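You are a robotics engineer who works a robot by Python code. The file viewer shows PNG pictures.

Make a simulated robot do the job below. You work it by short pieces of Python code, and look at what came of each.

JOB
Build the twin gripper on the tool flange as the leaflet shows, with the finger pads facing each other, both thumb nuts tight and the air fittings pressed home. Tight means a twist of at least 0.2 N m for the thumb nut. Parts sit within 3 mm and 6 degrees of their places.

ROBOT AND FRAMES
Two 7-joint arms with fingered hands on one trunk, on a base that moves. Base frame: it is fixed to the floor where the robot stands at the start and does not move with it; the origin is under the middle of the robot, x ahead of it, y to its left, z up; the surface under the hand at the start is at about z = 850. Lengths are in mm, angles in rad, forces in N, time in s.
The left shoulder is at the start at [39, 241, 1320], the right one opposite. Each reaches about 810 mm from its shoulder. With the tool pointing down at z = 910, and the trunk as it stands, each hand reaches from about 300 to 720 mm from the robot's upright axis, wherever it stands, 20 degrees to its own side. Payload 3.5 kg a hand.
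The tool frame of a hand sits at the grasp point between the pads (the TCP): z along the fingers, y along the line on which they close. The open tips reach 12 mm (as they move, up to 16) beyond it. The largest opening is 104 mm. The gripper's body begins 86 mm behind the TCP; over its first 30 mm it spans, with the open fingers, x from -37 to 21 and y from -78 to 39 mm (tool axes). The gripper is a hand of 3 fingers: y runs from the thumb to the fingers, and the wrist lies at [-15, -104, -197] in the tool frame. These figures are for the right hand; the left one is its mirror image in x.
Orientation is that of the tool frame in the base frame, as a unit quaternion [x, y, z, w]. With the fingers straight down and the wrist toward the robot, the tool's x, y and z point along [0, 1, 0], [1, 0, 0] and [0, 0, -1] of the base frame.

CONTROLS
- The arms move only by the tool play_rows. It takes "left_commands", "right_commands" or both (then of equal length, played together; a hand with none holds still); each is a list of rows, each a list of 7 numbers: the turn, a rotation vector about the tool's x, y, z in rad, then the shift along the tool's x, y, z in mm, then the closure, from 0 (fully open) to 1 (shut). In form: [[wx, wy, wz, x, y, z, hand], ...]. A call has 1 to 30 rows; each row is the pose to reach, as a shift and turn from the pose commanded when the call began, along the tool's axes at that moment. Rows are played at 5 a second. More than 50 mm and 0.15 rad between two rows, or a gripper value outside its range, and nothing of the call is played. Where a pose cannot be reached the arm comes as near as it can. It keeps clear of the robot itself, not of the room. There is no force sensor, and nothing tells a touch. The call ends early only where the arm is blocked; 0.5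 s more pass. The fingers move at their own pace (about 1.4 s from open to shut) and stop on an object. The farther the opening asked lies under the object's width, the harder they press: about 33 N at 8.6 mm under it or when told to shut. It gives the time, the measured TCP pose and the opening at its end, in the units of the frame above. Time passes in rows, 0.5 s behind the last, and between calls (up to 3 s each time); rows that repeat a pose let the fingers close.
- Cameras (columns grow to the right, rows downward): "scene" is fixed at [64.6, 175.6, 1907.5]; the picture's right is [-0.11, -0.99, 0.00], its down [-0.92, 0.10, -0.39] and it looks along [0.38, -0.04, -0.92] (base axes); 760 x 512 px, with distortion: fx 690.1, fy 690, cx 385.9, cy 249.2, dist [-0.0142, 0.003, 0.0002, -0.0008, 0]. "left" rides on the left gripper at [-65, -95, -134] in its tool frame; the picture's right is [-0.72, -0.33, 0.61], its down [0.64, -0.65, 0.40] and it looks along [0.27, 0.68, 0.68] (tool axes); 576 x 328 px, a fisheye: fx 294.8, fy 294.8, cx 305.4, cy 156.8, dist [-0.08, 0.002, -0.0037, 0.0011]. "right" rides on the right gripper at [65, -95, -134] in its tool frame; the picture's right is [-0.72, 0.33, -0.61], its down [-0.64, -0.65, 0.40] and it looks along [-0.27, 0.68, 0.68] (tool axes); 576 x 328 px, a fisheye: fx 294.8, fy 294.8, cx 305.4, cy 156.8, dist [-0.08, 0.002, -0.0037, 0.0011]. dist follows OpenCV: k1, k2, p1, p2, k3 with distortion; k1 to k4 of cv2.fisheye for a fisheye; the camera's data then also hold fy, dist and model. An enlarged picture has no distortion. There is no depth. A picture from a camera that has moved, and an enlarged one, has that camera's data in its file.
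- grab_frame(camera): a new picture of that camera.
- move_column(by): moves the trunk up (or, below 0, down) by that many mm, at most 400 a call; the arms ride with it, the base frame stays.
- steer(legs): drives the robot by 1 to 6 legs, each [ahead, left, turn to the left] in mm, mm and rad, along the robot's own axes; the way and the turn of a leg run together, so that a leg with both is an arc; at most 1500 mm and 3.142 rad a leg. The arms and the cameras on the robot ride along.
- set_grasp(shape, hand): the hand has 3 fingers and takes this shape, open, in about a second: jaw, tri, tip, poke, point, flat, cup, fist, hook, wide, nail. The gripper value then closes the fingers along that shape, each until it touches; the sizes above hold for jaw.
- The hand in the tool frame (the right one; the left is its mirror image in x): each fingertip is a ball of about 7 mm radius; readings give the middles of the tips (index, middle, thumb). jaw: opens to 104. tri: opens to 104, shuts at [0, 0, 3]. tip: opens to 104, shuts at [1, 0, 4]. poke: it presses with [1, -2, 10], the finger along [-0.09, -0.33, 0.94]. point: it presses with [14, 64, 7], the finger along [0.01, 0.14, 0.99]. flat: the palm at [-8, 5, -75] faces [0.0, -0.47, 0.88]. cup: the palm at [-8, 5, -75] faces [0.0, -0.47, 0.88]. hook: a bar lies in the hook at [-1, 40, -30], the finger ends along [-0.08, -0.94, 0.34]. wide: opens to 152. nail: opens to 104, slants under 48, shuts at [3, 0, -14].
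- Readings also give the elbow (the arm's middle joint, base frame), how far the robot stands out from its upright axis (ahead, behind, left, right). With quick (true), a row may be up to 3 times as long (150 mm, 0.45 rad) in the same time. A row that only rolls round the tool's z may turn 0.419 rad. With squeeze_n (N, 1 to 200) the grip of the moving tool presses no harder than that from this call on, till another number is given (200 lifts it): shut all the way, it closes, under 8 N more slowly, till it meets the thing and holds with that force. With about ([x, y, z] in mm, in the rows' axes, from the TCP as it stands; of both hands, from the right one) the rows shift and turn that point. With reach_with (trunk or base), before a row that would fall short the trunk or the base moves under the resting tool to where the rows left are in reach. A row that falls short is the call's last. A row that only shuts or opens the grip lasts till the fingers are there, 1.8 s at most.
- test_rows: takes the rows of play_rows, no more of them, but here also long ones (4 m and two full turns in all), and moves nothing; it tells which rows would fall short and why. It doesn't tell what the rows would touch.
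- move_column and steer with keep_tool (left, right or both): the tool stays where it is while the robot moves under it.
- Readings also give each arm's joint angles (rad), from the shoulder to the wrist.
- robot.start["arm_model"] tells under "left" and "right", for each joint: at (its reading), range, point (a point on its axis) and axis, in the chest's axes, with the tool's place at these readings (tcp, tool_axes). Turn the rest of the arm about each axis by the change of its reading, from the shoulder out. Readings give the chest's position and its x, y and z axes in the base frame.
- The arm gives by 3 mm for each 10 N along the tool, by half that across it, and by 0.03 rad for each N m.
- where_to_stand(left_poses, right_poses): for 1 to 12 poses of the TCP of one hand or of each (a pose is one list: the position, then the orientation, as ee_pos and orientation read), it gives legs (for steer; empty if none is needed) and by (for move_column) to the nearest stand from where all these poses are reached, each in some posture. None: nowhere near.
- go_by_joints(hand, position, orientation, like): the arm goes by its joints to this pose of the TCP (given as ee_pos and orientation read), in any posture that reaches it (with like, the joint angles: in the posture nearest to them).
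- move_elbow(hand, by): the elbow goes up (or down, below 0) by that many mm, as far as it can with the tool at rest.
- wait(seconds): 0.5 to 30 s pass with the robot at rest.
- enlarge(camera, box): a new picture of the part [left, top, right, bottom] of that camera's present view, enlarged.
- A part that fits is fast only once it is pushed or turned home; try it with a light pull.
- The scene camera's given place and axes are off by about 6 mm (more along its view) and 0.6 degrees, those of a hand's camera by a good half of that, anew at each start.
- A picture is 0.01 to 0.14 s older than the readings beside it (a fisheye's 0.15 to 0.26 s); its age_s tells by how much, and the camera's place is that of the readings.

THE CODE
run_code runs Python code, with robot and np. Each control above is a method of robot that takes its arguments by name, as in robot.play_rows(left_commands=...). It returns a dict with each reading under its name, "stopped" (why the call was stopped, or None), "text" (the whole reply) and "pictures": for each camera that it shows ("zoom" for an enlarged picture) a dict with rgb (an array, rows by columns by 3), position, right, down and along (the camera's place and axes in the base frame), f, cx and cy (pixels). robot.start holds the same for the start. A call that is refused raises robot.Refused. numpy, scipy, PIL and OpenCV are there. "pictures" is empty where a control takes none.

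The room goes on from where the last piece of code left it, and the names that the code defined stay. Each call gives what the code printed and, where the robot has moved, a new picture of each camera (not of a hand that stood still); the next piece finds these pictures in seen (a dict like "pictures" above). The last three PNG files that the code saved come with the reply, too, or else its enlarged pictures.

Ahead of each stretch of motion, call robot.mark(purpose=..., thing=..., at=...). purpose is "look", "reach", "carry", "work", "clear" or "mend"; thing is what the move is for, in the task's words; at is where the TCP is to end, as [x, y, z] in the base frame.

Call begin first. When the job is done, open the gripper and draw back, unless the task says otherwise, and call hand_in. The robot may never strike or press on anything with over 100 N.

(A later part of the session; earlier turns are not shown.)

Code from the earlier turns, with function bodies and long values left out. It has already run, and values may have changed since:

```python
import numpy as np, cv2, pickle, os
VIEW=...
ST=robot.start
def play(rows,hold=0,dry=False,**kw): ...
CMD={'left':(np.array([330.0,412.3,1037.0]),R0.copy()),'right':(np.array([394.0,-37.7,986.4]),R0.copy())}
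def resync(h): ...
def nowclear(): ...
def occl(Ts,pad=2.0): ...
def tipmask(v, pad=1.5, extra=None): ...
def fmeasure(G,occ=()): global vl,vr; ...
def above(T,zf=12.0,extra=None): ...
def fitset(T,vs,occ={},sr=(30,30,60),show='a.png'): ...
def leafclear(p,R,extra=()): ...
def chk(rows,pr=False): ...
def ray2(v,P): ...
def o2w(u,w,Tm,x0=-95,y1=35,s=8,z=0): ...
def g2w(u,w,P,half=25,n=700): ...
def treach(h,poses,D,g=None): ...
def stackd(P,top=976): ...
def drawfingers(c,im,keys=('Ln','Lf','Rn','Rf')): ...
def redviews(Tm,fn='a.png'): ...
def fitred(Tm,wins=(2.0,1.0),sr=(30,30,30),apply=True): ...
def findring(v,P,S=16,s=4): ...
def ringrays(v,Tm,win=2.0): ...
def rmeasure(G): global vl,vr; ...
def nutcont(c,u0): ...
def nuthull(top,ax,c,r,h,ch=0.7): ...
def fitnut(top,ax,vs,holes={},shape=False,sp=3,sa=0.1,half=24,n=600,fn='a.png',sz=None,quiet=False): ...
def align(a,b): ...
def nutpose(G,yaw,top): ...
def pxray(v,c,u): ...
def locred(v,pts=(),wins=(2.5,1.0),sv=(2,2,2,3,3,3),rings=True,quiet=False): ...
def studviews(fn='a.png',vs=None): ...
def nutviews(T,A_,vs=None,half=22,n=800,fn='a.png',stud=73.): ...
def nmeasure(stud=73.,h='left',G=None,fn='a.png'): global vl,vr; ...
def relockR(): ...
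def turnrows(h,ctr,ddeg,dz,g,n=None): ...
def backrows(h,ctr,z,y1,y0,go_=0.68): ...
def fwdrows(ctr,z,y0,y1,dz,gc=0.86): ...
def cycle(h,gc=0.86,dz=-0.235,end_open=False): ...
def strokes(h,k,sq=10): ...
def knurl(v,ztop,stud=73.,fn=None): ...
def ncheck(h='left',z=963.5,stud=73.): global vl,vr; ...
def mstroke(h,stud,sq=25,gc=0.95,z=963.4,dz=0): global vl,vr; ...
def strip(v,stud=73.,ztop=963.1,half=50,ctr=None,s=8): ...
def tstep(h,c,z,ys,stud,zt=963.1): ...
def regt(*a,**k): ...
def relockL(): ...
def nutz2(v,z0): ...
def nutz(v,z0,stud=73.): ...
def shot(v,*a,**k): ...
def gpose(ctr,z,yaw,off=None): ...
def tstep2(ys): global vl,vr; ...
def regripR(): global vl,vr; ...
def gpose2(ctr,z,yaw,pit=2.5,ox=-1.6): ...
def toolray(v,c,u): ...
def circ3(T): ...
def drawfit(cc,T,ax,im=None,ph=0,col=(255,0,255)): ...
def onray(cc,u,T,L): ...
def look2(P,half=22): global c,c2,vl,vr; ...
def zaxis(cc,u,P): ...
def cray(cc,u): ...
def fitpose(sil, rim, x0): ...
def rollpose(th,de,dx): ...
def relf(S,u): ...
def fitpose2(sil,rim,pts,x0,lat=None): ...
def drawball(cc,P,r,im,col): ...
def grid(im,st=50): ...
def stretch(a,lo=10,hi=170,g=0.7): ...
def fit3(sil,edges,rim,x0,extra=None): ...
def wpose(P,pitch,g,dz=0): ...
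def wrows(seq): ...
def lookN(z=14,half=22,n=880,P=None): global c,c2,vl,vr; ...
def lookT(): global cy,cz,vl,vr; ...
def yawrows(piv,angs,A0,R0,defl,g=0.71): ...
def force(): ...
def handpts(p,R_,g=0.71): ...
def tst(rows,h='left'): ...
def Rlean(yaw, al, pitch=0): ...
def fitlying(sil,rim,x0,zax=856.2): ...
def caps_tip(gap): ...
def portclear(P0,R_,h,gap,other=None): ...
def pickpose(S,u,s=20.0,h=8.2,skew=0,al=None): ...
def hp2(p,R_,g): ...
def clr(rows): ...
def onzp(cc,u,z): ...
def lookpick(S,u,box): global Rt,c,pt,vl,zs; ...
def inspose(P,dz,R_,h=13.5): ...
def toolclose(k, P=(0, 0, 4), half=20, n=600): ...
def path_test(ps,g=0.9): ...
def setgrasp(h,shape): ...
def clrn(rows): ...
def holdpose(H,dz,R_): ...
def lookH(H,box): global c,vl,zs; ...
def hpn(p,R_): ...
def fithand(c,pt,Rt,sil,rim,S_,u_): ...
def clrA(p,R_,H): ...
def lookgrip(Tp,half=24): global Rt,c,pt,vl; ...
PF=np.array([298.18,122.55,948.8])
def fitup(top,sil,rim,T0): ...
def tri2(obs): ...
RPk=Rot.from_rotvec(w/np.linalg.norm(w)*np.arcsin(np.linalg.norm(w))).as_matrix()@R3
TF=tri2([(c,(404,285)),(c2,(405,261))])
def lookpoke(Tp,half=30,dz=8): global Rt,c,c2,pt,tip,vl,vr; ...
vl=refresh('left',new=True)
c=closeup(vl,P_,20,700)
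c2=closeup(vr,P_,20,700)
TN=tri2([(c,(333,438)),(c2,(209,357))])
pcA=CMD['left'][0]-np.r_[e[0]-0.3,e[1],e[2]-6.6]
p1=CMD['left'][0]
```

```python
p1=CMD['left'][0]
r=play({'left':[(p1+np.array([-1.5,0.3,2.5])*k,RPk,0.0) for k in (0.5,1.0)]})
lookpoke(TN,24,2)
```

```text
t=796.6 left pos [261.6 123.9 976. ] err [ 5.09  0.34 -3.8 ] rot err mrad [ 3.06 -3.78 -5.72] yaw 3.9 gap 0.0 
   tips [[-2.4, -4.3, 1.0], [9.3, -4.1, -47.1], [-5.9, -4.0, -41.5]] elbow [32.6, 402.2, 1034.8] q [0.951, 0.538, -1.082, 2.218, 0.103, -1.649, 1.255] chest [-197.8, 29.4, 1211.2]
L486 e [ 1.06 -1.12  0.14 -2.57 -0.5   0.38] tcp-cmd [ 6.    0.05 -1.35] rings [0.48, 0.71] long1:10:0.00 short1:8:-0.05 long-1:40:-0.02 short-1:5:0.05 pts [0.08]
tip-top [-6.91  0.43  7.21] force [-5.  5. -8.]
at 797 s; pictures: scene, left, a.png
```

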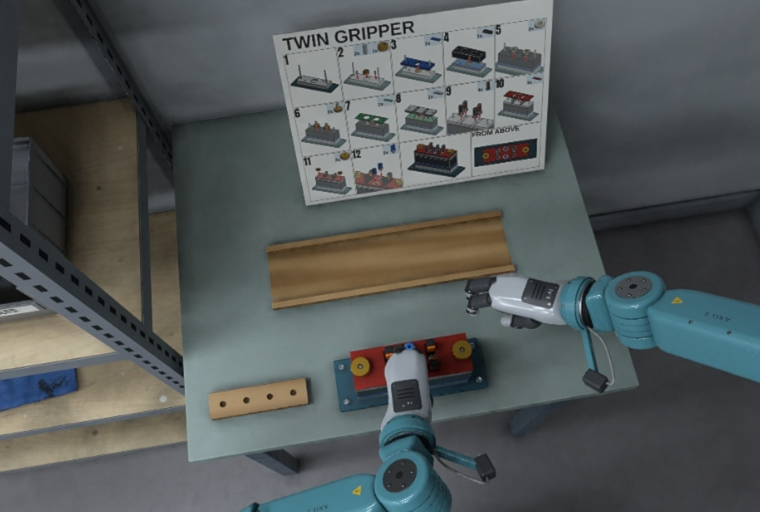

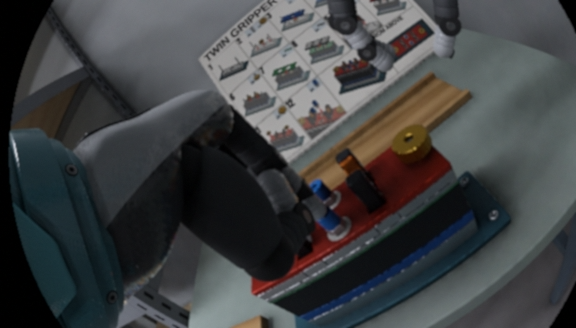

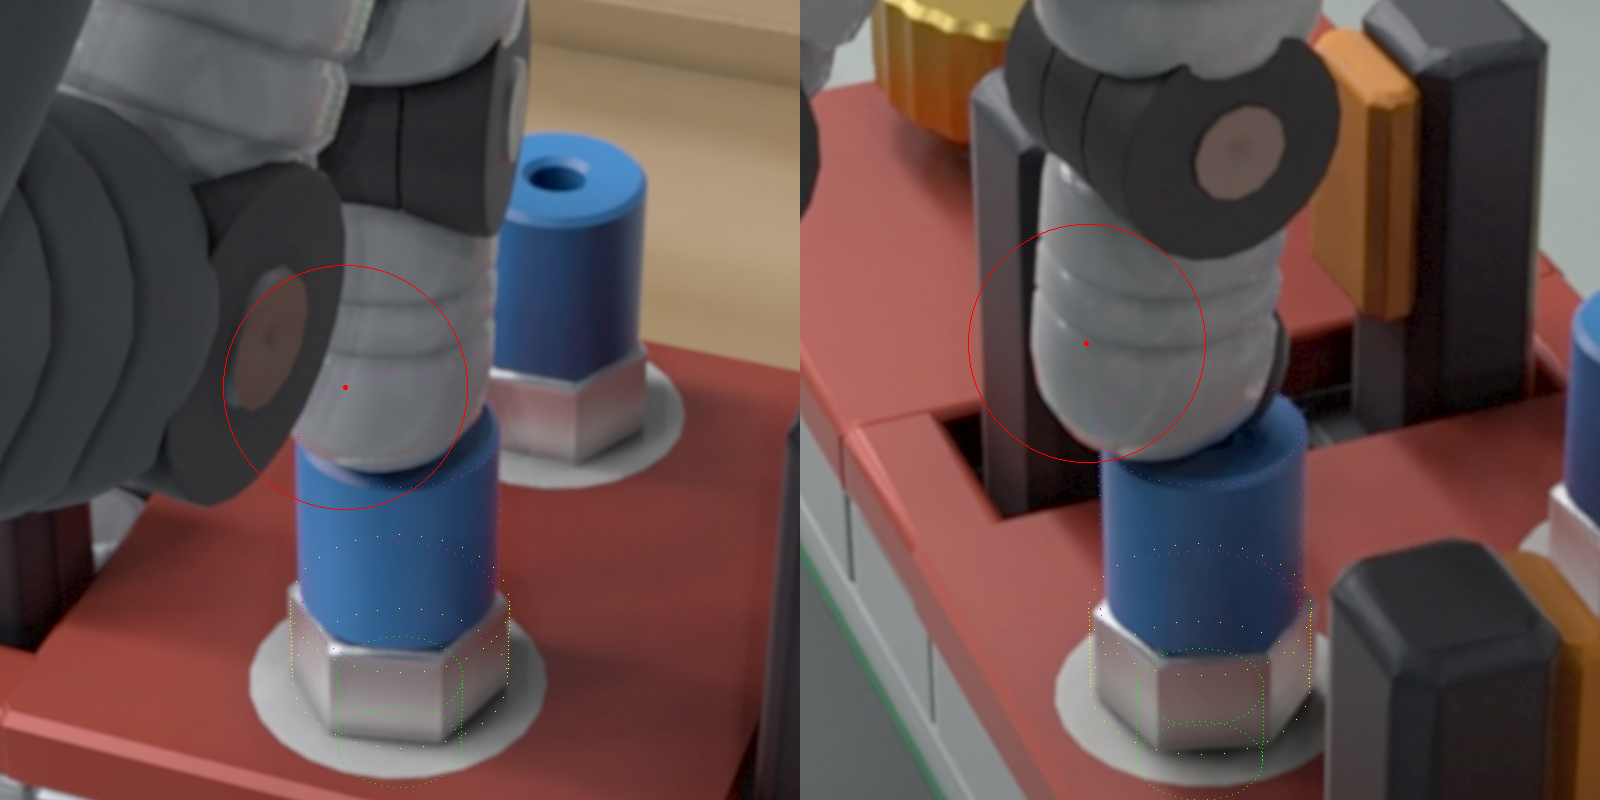

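```python
robot.mark(purpose='reach',thing='top of air fitting B, which was touched, to press it once more',at=[297,124,980])
p1=CMD['left'][0]
pB=np.array([292.0,125.0,984.0])
L_=[(p1+[0,0,4],RPk,0.0),(p1+[3,0,9],RPk,0.0),(p1+[14,0.5,11],RPk,0.0),(np.r_[pB[0]-7,124.8,989.5],RPk,0.0),(np.r_[pB[0]-1,125,986],RPk,0.0),(pB,RPk,0.0)]
r=play({'left':L_})
lookpoke(TF,24,2)
```

```text
t=798.1 left pos [297.4 124.7 981.3] err [ 5.4 -0.3 -2.7] rot err mrad [ 5.59 -0.62 -4.  ] yaw 3.9 gap 0.0 
   tips [[-1.9, -0.9, 2.4], [9.3, -4.1, -47.1], [-5.9, -4.0, -41.5]] elbow [46.4, 400.2, 1044.7] q [1.002, 0.518, -1.063, 2.091, 0.152, -1.562, 1.222] chest [-197.5, 29.4, 1211.2]
L488 e [-1.08 -0.9   1.79 -1.82 -0.62  0.01] tcp-cmd [ 4.09 -0.66 -1.88] rings [0.68, 0.76] long1:17:0.00 short1:7:-0.05 long-1:34:-0.05 short-1:5:0.00 pts [0.07, 0.04]
tip-top [-2.36 -0.28 10.95] force [-2.  1. -3.]
at 798 s; pictures: scene, left, a.png
```

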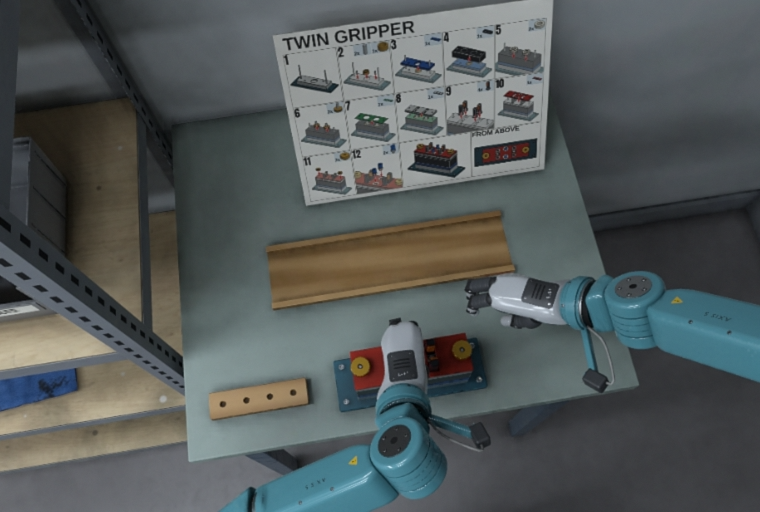

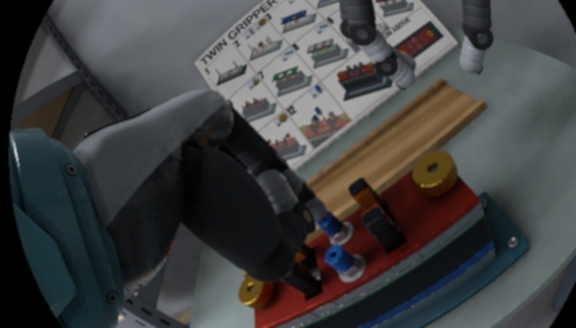

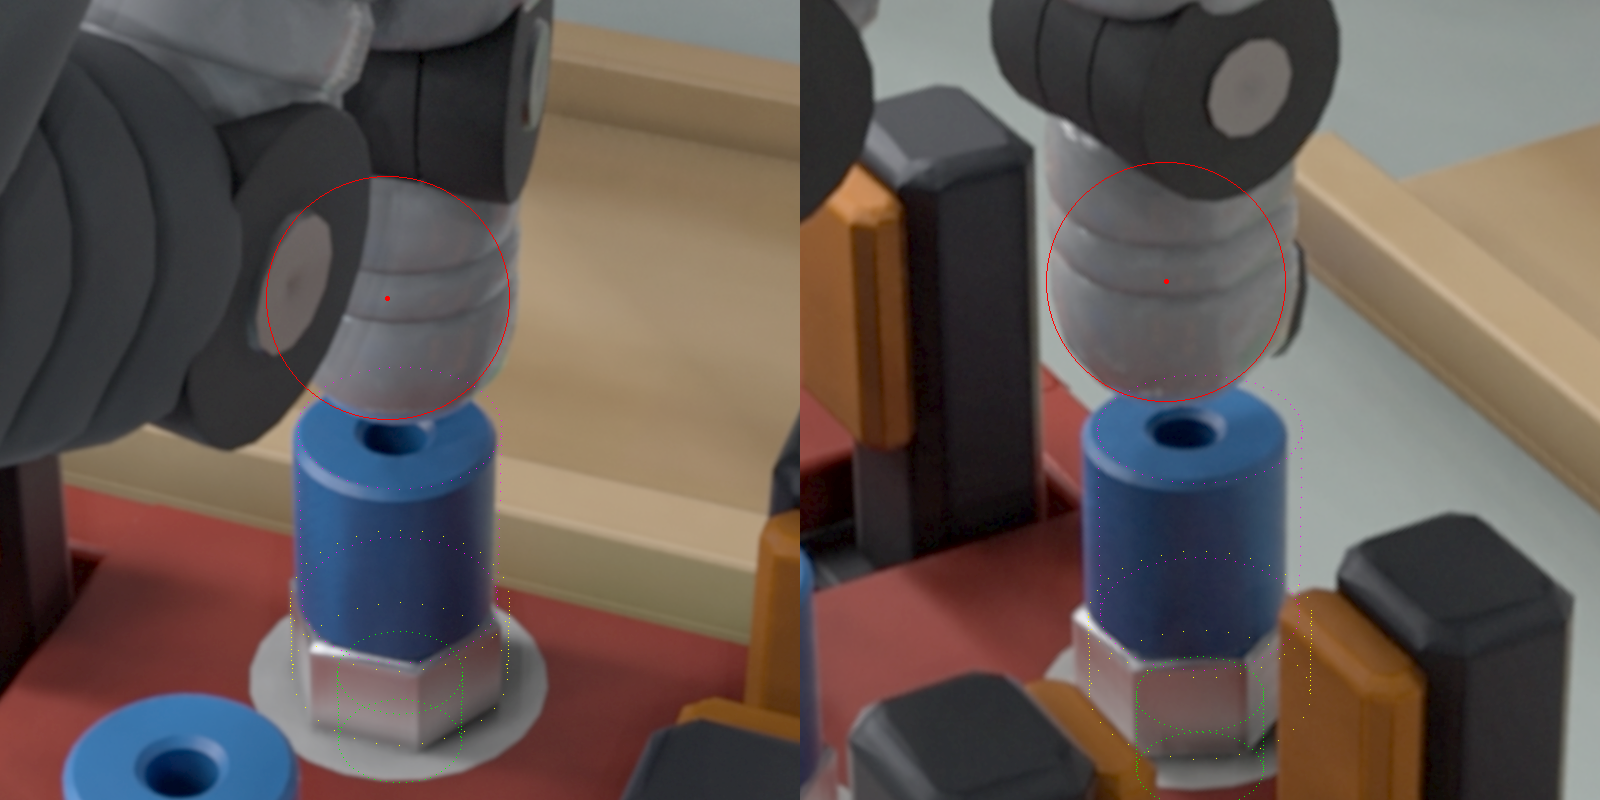

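```python
TF2=tri2([(c,(395,431)),(c2,(385,427))]); print(TF2-PF)
tv=tri2([(c,(394,303)),(c2,(369,284))]); e=tv-TF2; print(e)
robot.mark(purpose='mend',thing='air fitting B was loosened by a finger joint: press it home again',at=[297,124,976])
p1=CMD['left'][0]
pcF=p1-np.r_[e[0]-0.1,e[1],e[2]-6.6]; print(pcF)
r=play({'left':[(np.r_[pcF[:2],p1[2]-1],RPk,0.0),(pcF+[0,0,-0.5],RPk,0.0),(pcF+[0,-0.1,-2.2],RPk,0.0),(pcF+[0.1,-0.15,-3.7],RPk,0.0)]})
lookpoke(TF2,24,2)
```

```text
[-0.8  -0.2  20.45]
[-1.33 -0.53 10.43]
[293.43 125.53 980.17]
t=799.3 left pos [298.9 124.6 976. ] err [ 5.37 -0.78 -0.47] rot err mrad [ 0.93 -5.27 -1.69] yaw 3.9 gap 0.0 
   tips [[-2.2, 2.2, 3.4], [9.3, -4.1, -47.1], [-5.8, -3.9, -41.2]] elbow [43.8, 397.9, 1040.6] q [0.99, 0.522, -1.066, 2.082, 0.14, -1.545, 1.225] chest [-198.0, 29.4, 1211.3]
L490 e [ 0.6  -0.53 -0.3  -0.76 -0.5   0.21] tcp-cmd [ 4.82 -0.6   0.28] rings [0.64, 0.74] long1:16:0.00 short1:7:0.00 long-1:33:0.00 short-1:4:0.05 pts [0.04, 0.05]
tip-top [4.26 0.14 5.23] force [-0. -3.  5.]
at 800 s; pictures: scene, left, a.png
```

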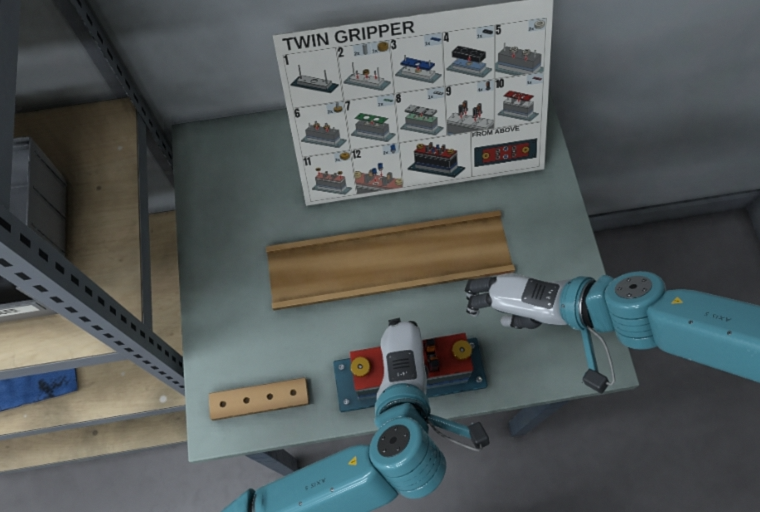

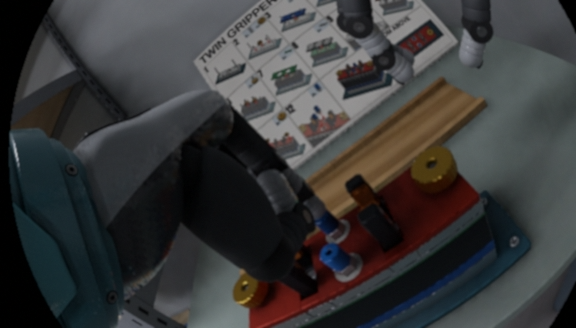

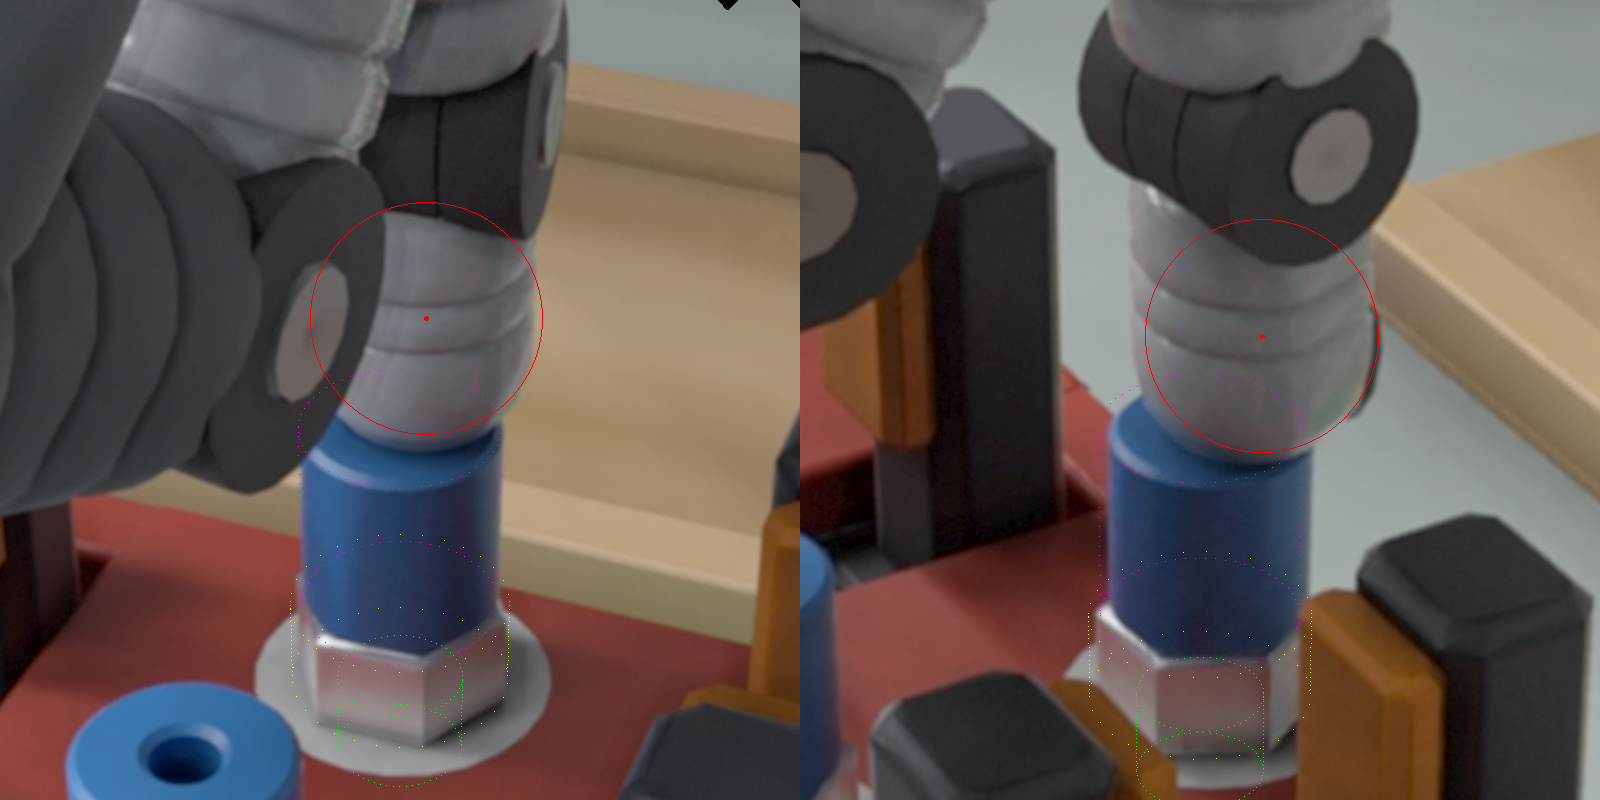

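```python
p1=CMD['left'][0]
r=play({'left':[(np.r_[p1[:2],980.5],RPk,0.0),(np.r_[p1[0]-1.2,p1[1],982.6],RPk,0.0),(np.r_[p1[0]-2.2,p1[1],982.6],RPk,0.0)]})
lookpoke(TF2,24,2)
```

```text
t=800.4 left pos [298.  124.2 981. ] err [ 6.67 -1.18 -1.6 ] rot err mrad [ 3.87  0.55 -2.87] yaw 3.9 gap 0.0 
   tips [[-2.2, 2.2, 3.4], [9.3, -4.1, -47.1], [-5.8, -3.9, -41.2]] elbow [41.7, 398.1, 1042.1] q [0.995, 0.522, -1.059, 2.094, 0.15, -1.562, 1.22] chest [-197.5, 29.4, 1211.2]
L492 e [ 0.49 -1.16  0.34 -1.89  0.36 -0.18] tcp-cmd [ 5.44 -0.47 -2.16] rings [0.66, 0.72] long1:16:0.05 short1:7:-0.05 long-1:34:0.00 short-1:5:0.00 pts [0.04, 0.07]
tip-top [2.68 0.27 8.91] force [ 7. -5.  2.]
at 800 s; pictures: scene, left, a.png
```

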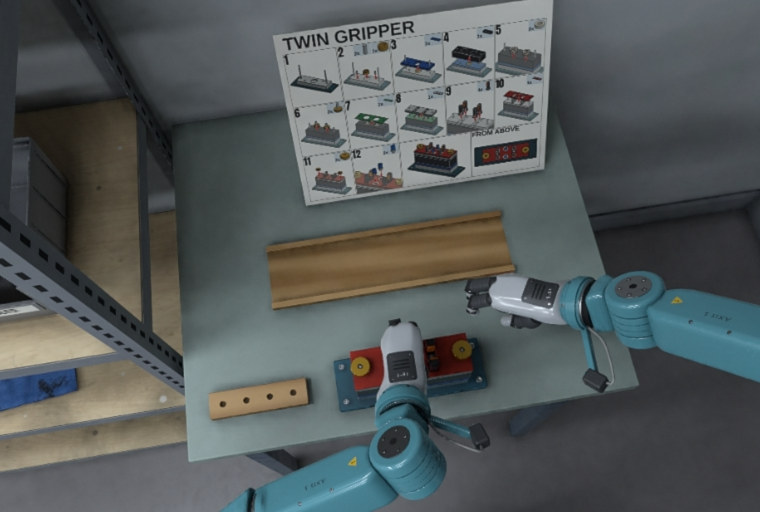

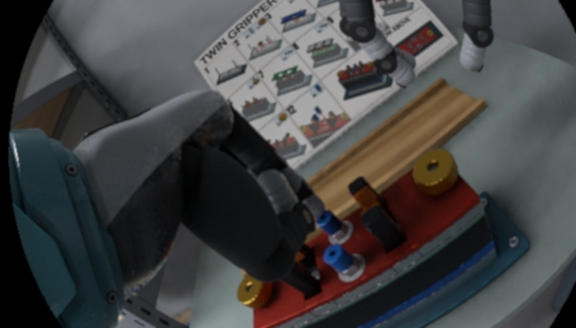

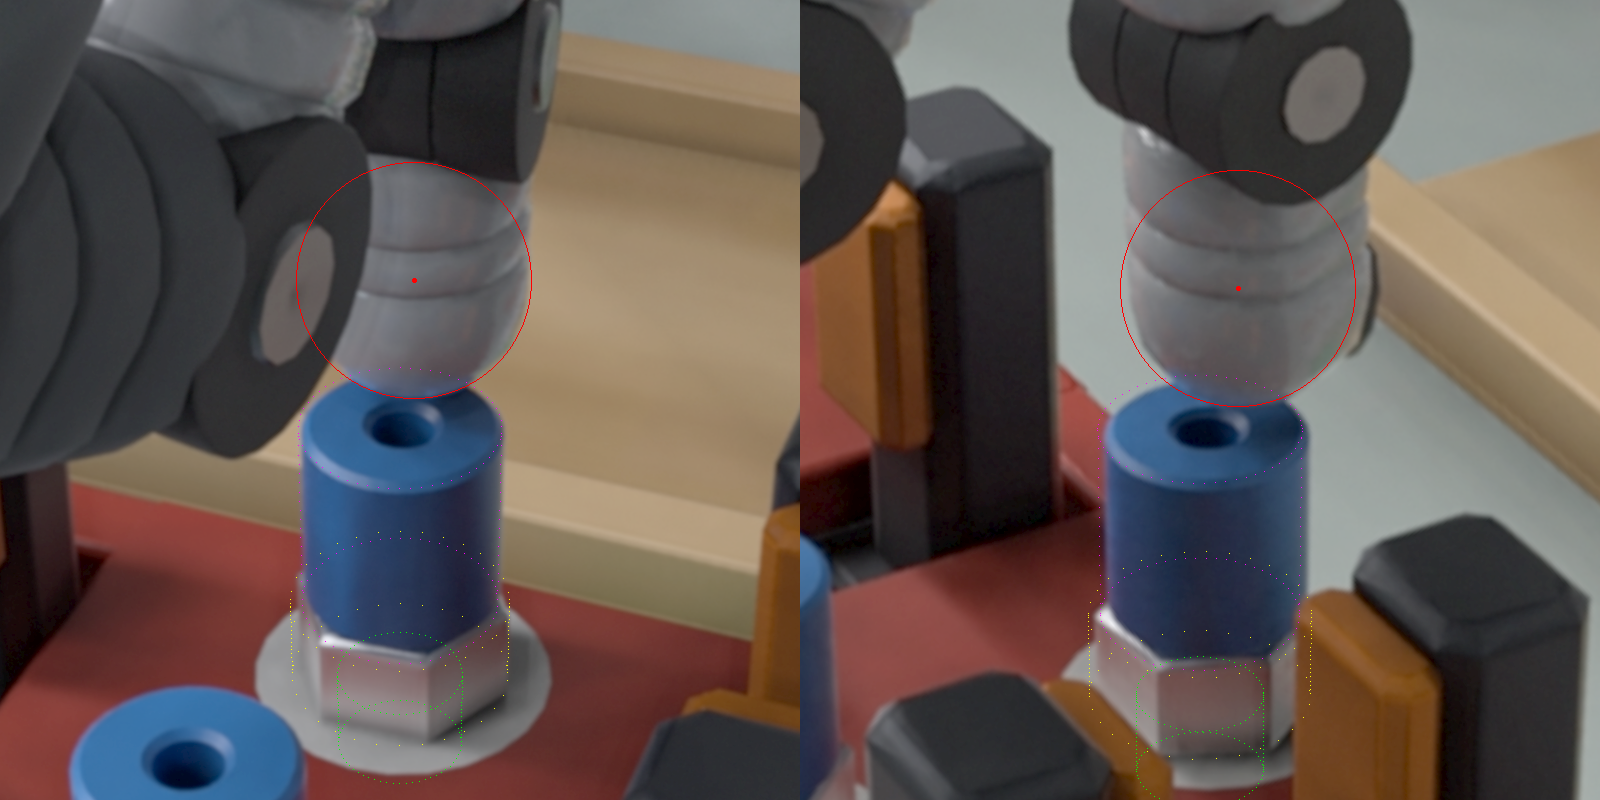

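```python
TF2=tri2([(c,(403,424)),(c2,(408,427))]); print(TF2-PF)
tv=tri2([(c,(412,283)),(c2,(445,286))]); e=tv-TF2; print(e)
p1=CMD['left'][0]
pcF=p1-np.r_[e[0]+0.2,e[1],e[2]-6.6]; print(pcF)
r=play({'left':[(np.r_[pcF[:2],p1[2]],RPk,0.0),(pcF+[0,0,-0.3],RPk,0.0),(pcF+[0,-0.1,-2.2],RPk,0.0)]})
lookpoke(TF2,24,2)
```

```text
[-0.25 -0.15 20.32]
[2.73 0.64 8.61]
[288.4  124.74 980.59]
t=801.5 left pos [292.8 124.3 977.6] err [ 4.4  -0.34 -0.79] rot err mrad [ 3.87  0.55 -2.87] yaw 3.9 gap 0.0 
   tips [[-1.8, 0.3, 3.4], [9.3, -4.1, -47.1], [-5.8, -3.9, -41.2]] elbow [39.6, 398.2, 1039.4] q [0.984, 0.522, -1.065, 2.105, 0.136, -1.566, 1.227] chest [-197.6, 29.4, 1211.2]
L494 e [ 8.55  0.13  1.2  -0.72 -0.28  0.9 ] tcp-cmd [13.16 -0.09 -0.28] rings [0.31, 0.26] long1:7:0.35 short1:9:-0.05 long-1:31:0.05 short-1:6:-0.07 pts []
tip-top [5.11 0.14 6.06] force [-6.  0.  3.]
at 801 s; pictures: scene, left, a.png
```

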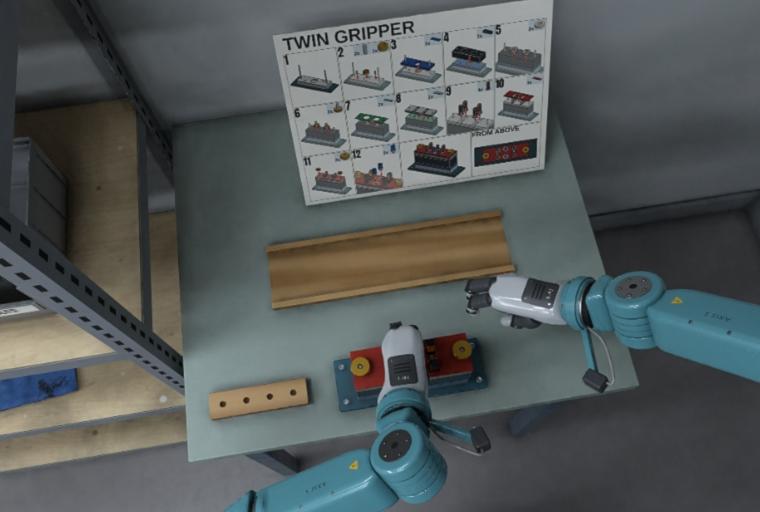

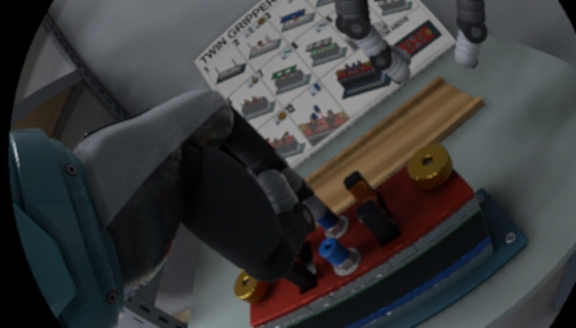

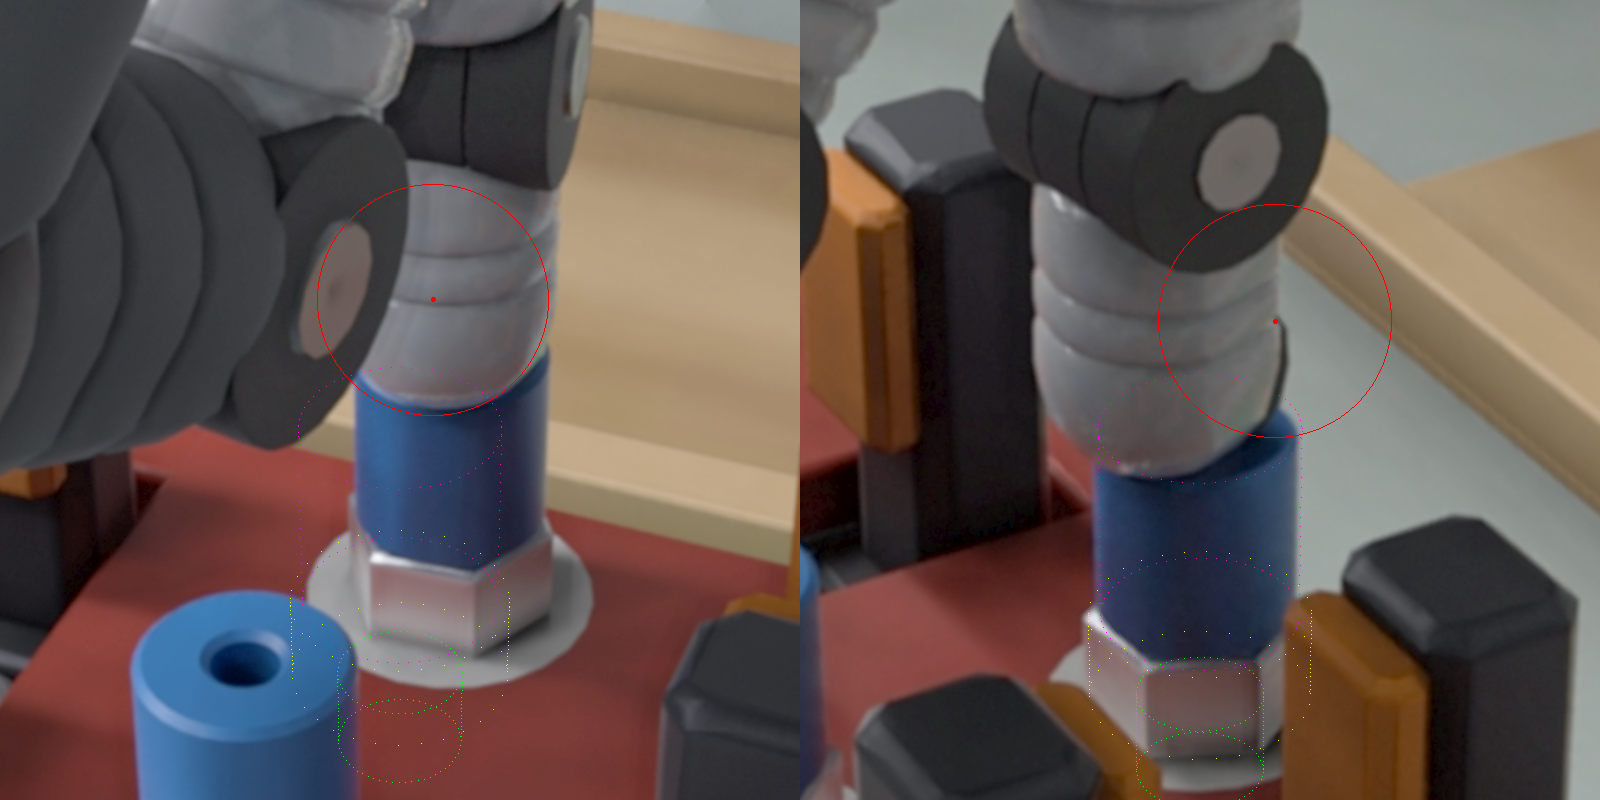

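```python
VIEW[vl]['e']=np.zeros(6)
p1=CMD['left'][0]
pcF=np.array([290.9,125.0,980.6])
r=play({'left':[(np.r_[p1[:2],982.3],RPk,0.0),(np.r_[pcF[:2],982.6],RPk,0.0),(pcF+[0,0,-0.3],RPk,0.0),(pcF+[0,-0.1,-2.6],RPk,0.0)]})
lookpoke(TF2,24,2)
```

```text
t=802.7 left pos [295.8 122.8 977.8] err [ 4.9 -2.1 -0.2] rot err mrad [ 3.06 -3.78 -5.72] yaw 3.9 gap 0.0 
   tips [[-1.6, -1.3, 3.0], [9.3, -4.1, -47.1], [-6.0, -4.1, -41.5]] elbow [40.5, 398.0, 1037.6] q [0.984, 0.518, -1.063, 2.096, 0.136, -1.559, 1.223] chest [-197.8, 29.3, 1211.2]
L496 e [-1.03 -0.84  0.4  -0.96  0.3   0.36] tcp-cmd [ 3.7  -1.19 -0.12] rings [0.64, 0.76] long1:15:0.05 short1:7:-0.05 long-1:35:0.00 short-1:5:0.00 pts [0.04, 0.06]
tip-top [-3.49 -0.57  5.65] force [ -3. -12.   6.]
at 803 s; pictures: scene, a.png
```

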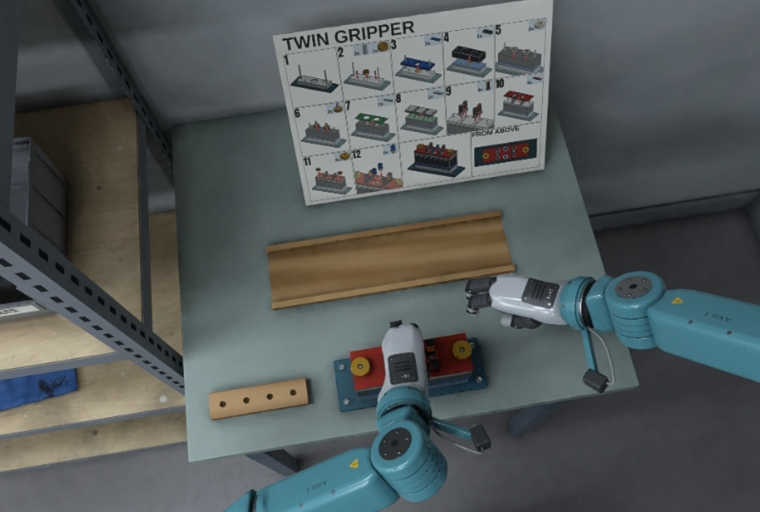

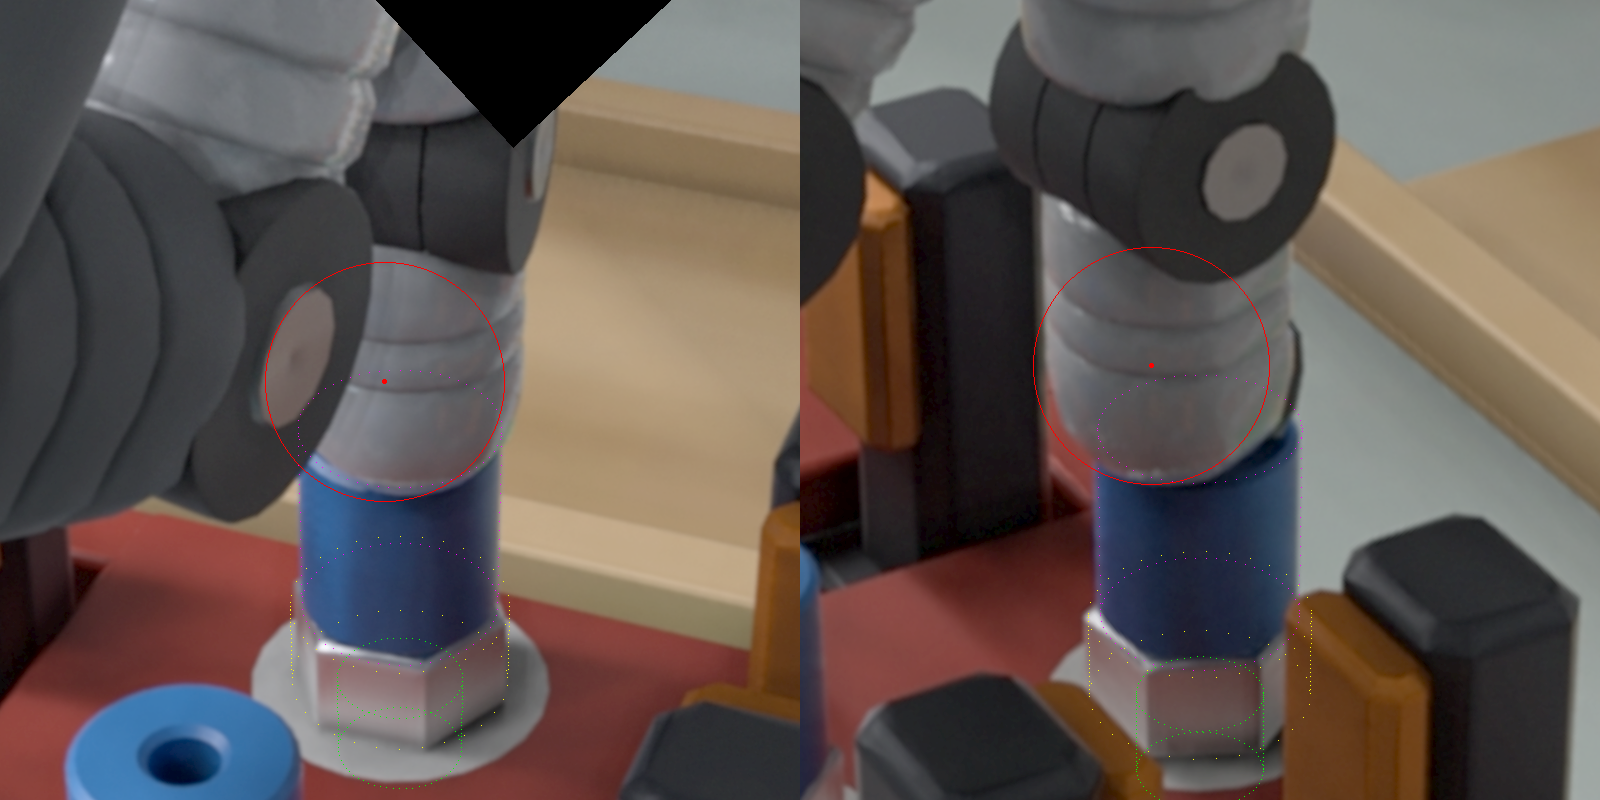

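```python
p1=CMD['left'][0]
r=play({'left':[(np.r_[p1[:2],981.5],RPk,0.0),(np.r_[p1[0]+0.6,p1[1]+0.6,983.2],RPk,0.0)]})
def wait_(s):
    r=robot.wait(seconds=s)
    for k_,v_ in r.items():
        if k_ not in('pictures','text'): ST[k_]=v_
    print(ST['time'],ST['left_fingertips'][0],ST['left_ee_pos'])
wait_(1.5); wait_(1.0)
lookpoke(TF2,24,2)
```

```text
t=803.7 left pos [296.9 125.1 980.8] err [ 5.4 -0.4 -2.4] rot err mrad [ 5.3  -0.8  -2.58] yaw 3.9 gap 0.0 
   tips [[-1.2, 1.5, 3.3], [9.3, -4.1, -47.1], [-6.9, -3.1, -41.0]] elbow [43.6, 397.1, 1040.6] q [0.991, 0.518, -1.056, 2.098, 0.147, -1.566, 1.216] chest [-197.5, 29.4, 1211.2]
805.2 [-2.4, -0.5, 3.3] [296.9, 125.0, 980.9]
806.2 [-2.4, -0.5, 3.3] [296.9, 125.0, 980.9]
L498 e [-0.11  0.44  0.04 -1.22 -0.48  0.14] tcp-cmd [ 3.94 -0.82 -2.32] rings [0.67, 0.74] long1:17:0.00 short1:7:0.00 long-1:34:-0.05 short-1:5:0.00 pts [0.06, 0.04]
tip-top [-1.78 -0.36  8.7 ] force [-2. -1. -2.]
at 806 s; pictures: scene, left, a.png
```

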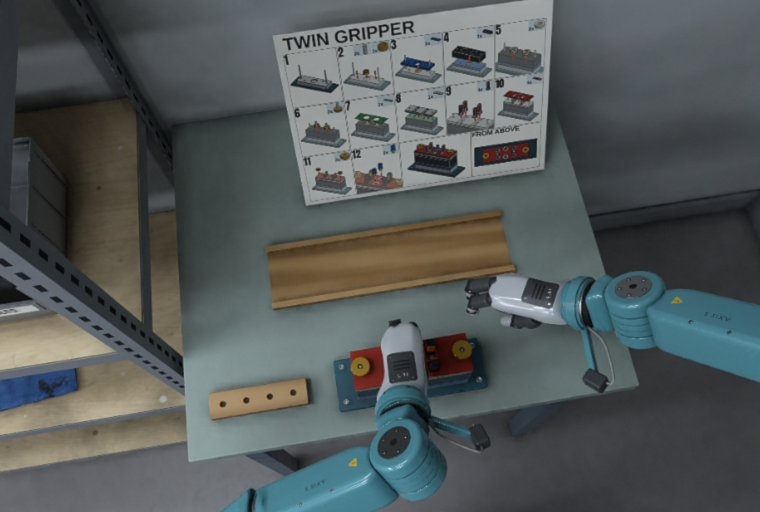

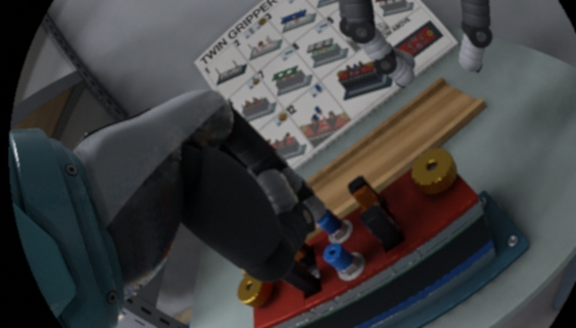

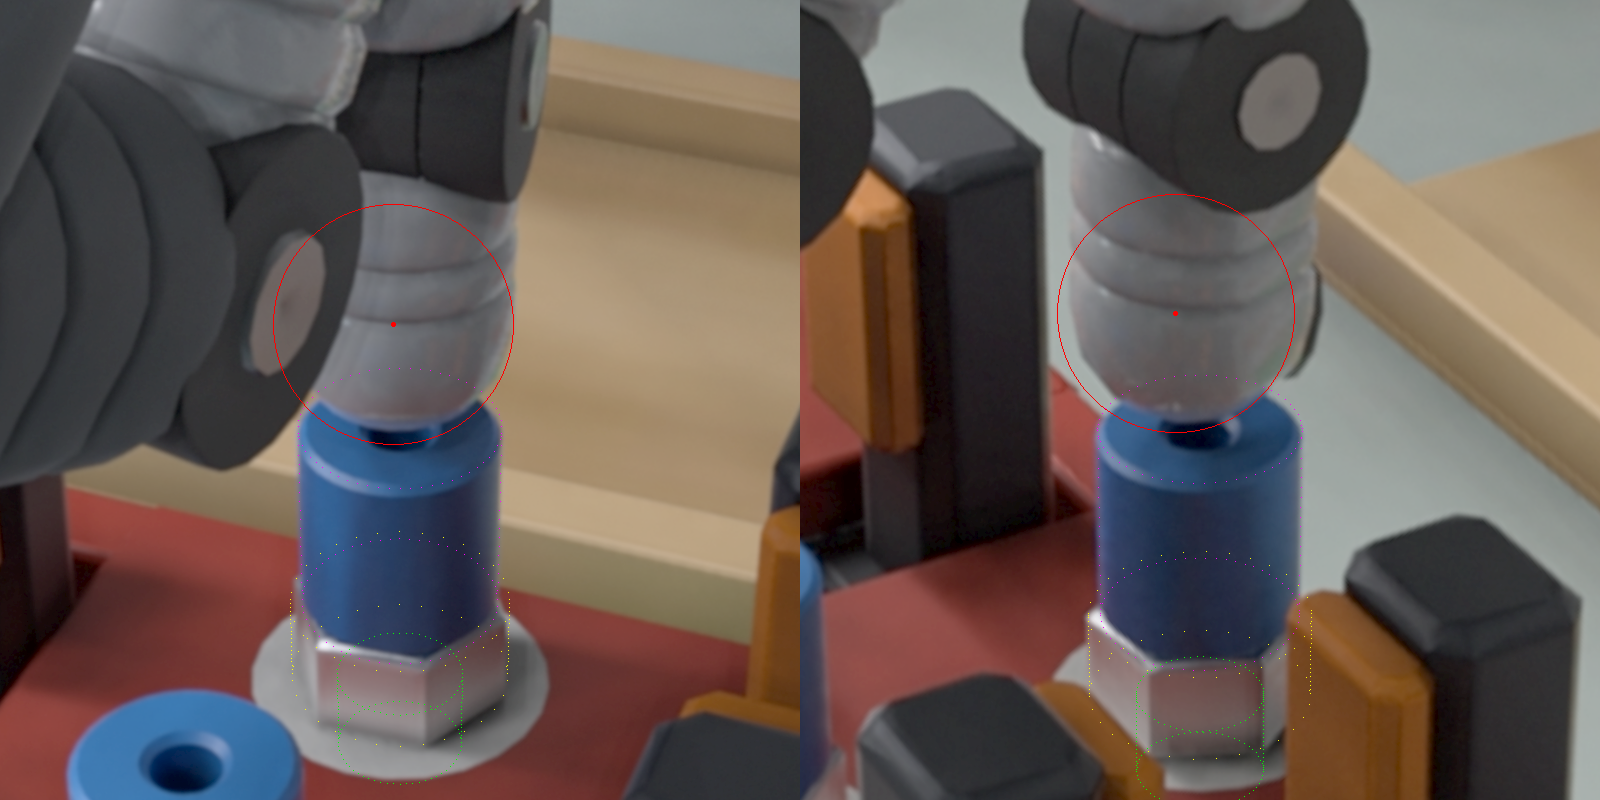

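```python
tv=tri2([(c,(395,308)),(c2,(390,306))]); e=tv-TF2; print(e)
robot.mark(purpose='work',thing='press air fitting B home in the far port',at=[297,124,976])
p1=CMD['left'][0]
pcF=p1-np.r_[e[0],e[1],e[2]-6.6]; print(pcF)
r=play({'left':[(pcF,RPk,0.0),(pcF+[0,-0.1,-2.2],RPk,0.0),(pcF+[0.1,-0.15,-4.2],RPk,0.0)]})
lookpoke(TF2,24,2)
```

```text
[-0.59  0.05  8.84]
[292.09 125.45 980.96]
t=806.8 left pos [298.4 125.1 977.3] err [ 6.21 -0.2   0.54] rot err mrad [ 1.23 -5.09 -3.12] yaw 3.9 gap 0.0 
   tips [[-2.4, -0.5, 3.3], [9.3, -4.1, -47.1], [-6.9, -3.1, -41.0]] elbow [42.3, 396.7, 1040.3] q [0.998, 0.525, -1.075, 2.089, 0.143, -1.552, 1.236] chest [-198.0, 29.4, 1211.4]
L500 e [-0.51  0.    1.73  0.34  0.48  0.19] tcp-cmd [ 4.08 -0.92  1.33] rings [0.64, 0.74] long1:16:0.05 short1:7:-0.05 long-1:34:0.00 short-1:4:-0.05 pts [0.03, 0.07]
tip-top [-0.94 -0.67  5.92] force [ 6.  1. 10.]
at 807 s; pictures: scene, a.png
```

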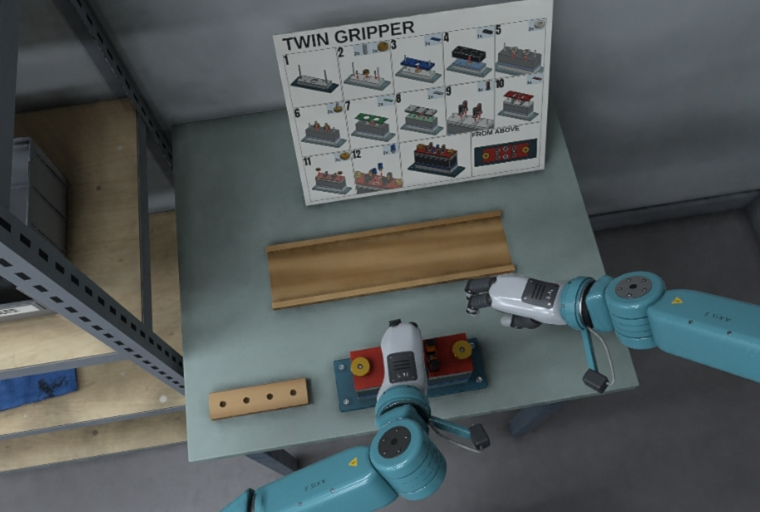

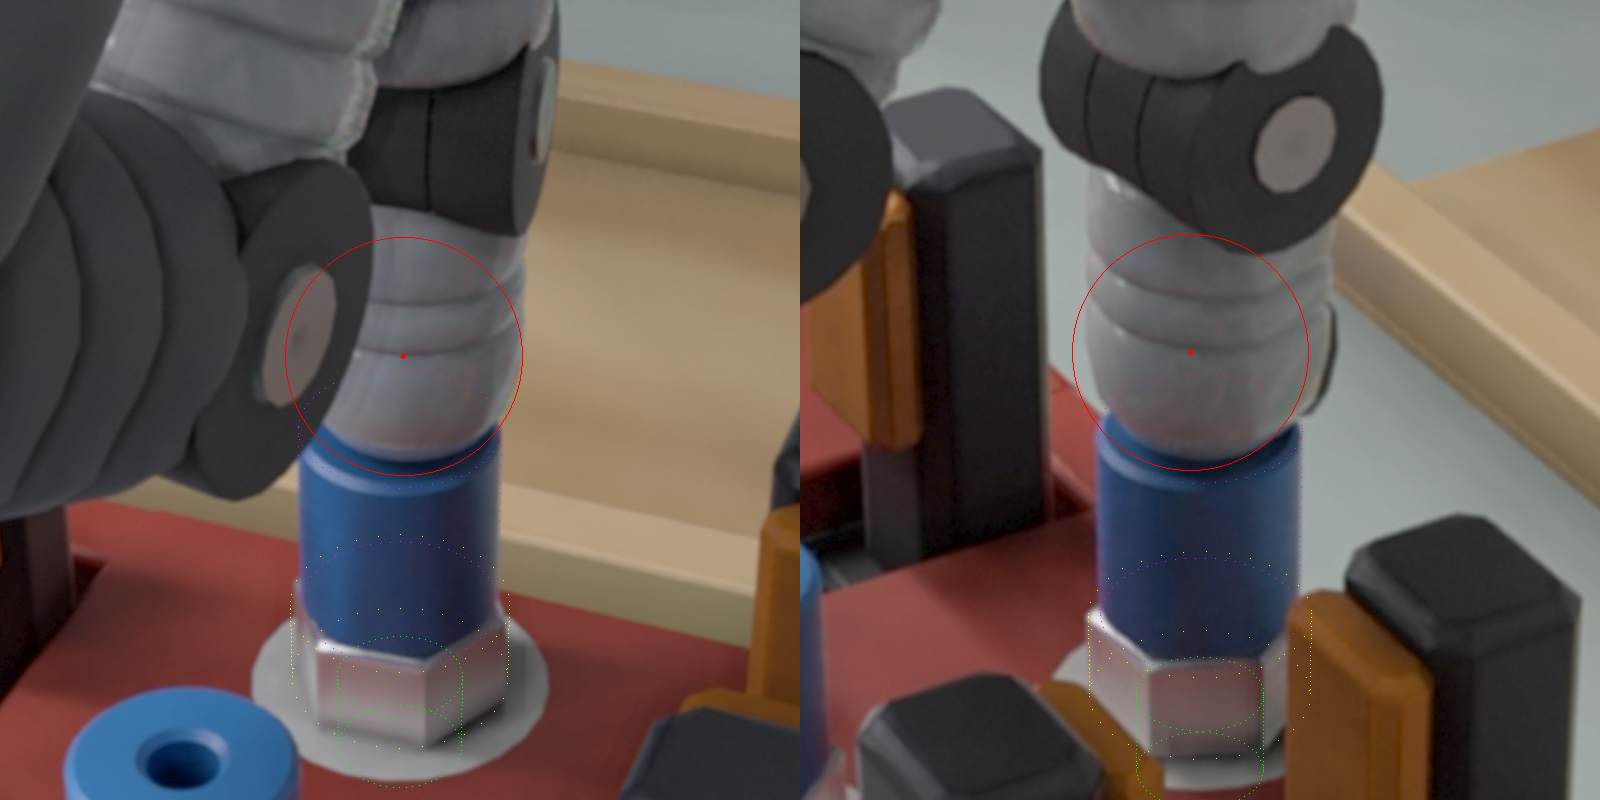

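```python
p1=CMD['left'][0]
r=play({'left':[(p1+np.array([-0.2,-0.1,-6.0])*k,RPk,0.0) for k in (0.35,0.7,1.0)]})
lookpoke(TF2,24,2)
```

```text
t=807.5 left pos [298.3 125.1 977. ] err [ 6.31 -0.1   6.24] rot err mrad [  1.15 -13.62  -1.34] yaw 3.9 gap 0.0 
   tips [[-2.4, -0.5, 3.3], [9.3, -4.1, -47.1], [-6.9, -3.1, -41.0]] elbow [39.1, 403.2, 1040.9] q [0.991, 0.527, -1.077, 2.091, 0.127, -1.543, 1.239] chest [-197.1, 29.9, 1210.6]
L502 e [ 0.73 -0.74  1.25 -0.04  0.64  0.27] tcp-cmd [ 4.3  -0.83  7.06] rings [0.64, 0.74] long1:16:0.10 short1:7:-0.05 long-1:34:0.05 short-1:4:-0.05 pts [0.04, 0.08]
tip-top [-0.89 -0.68  5.66] force [13.  0. 31.]
at 808 s; pictures: scene, a.png
```

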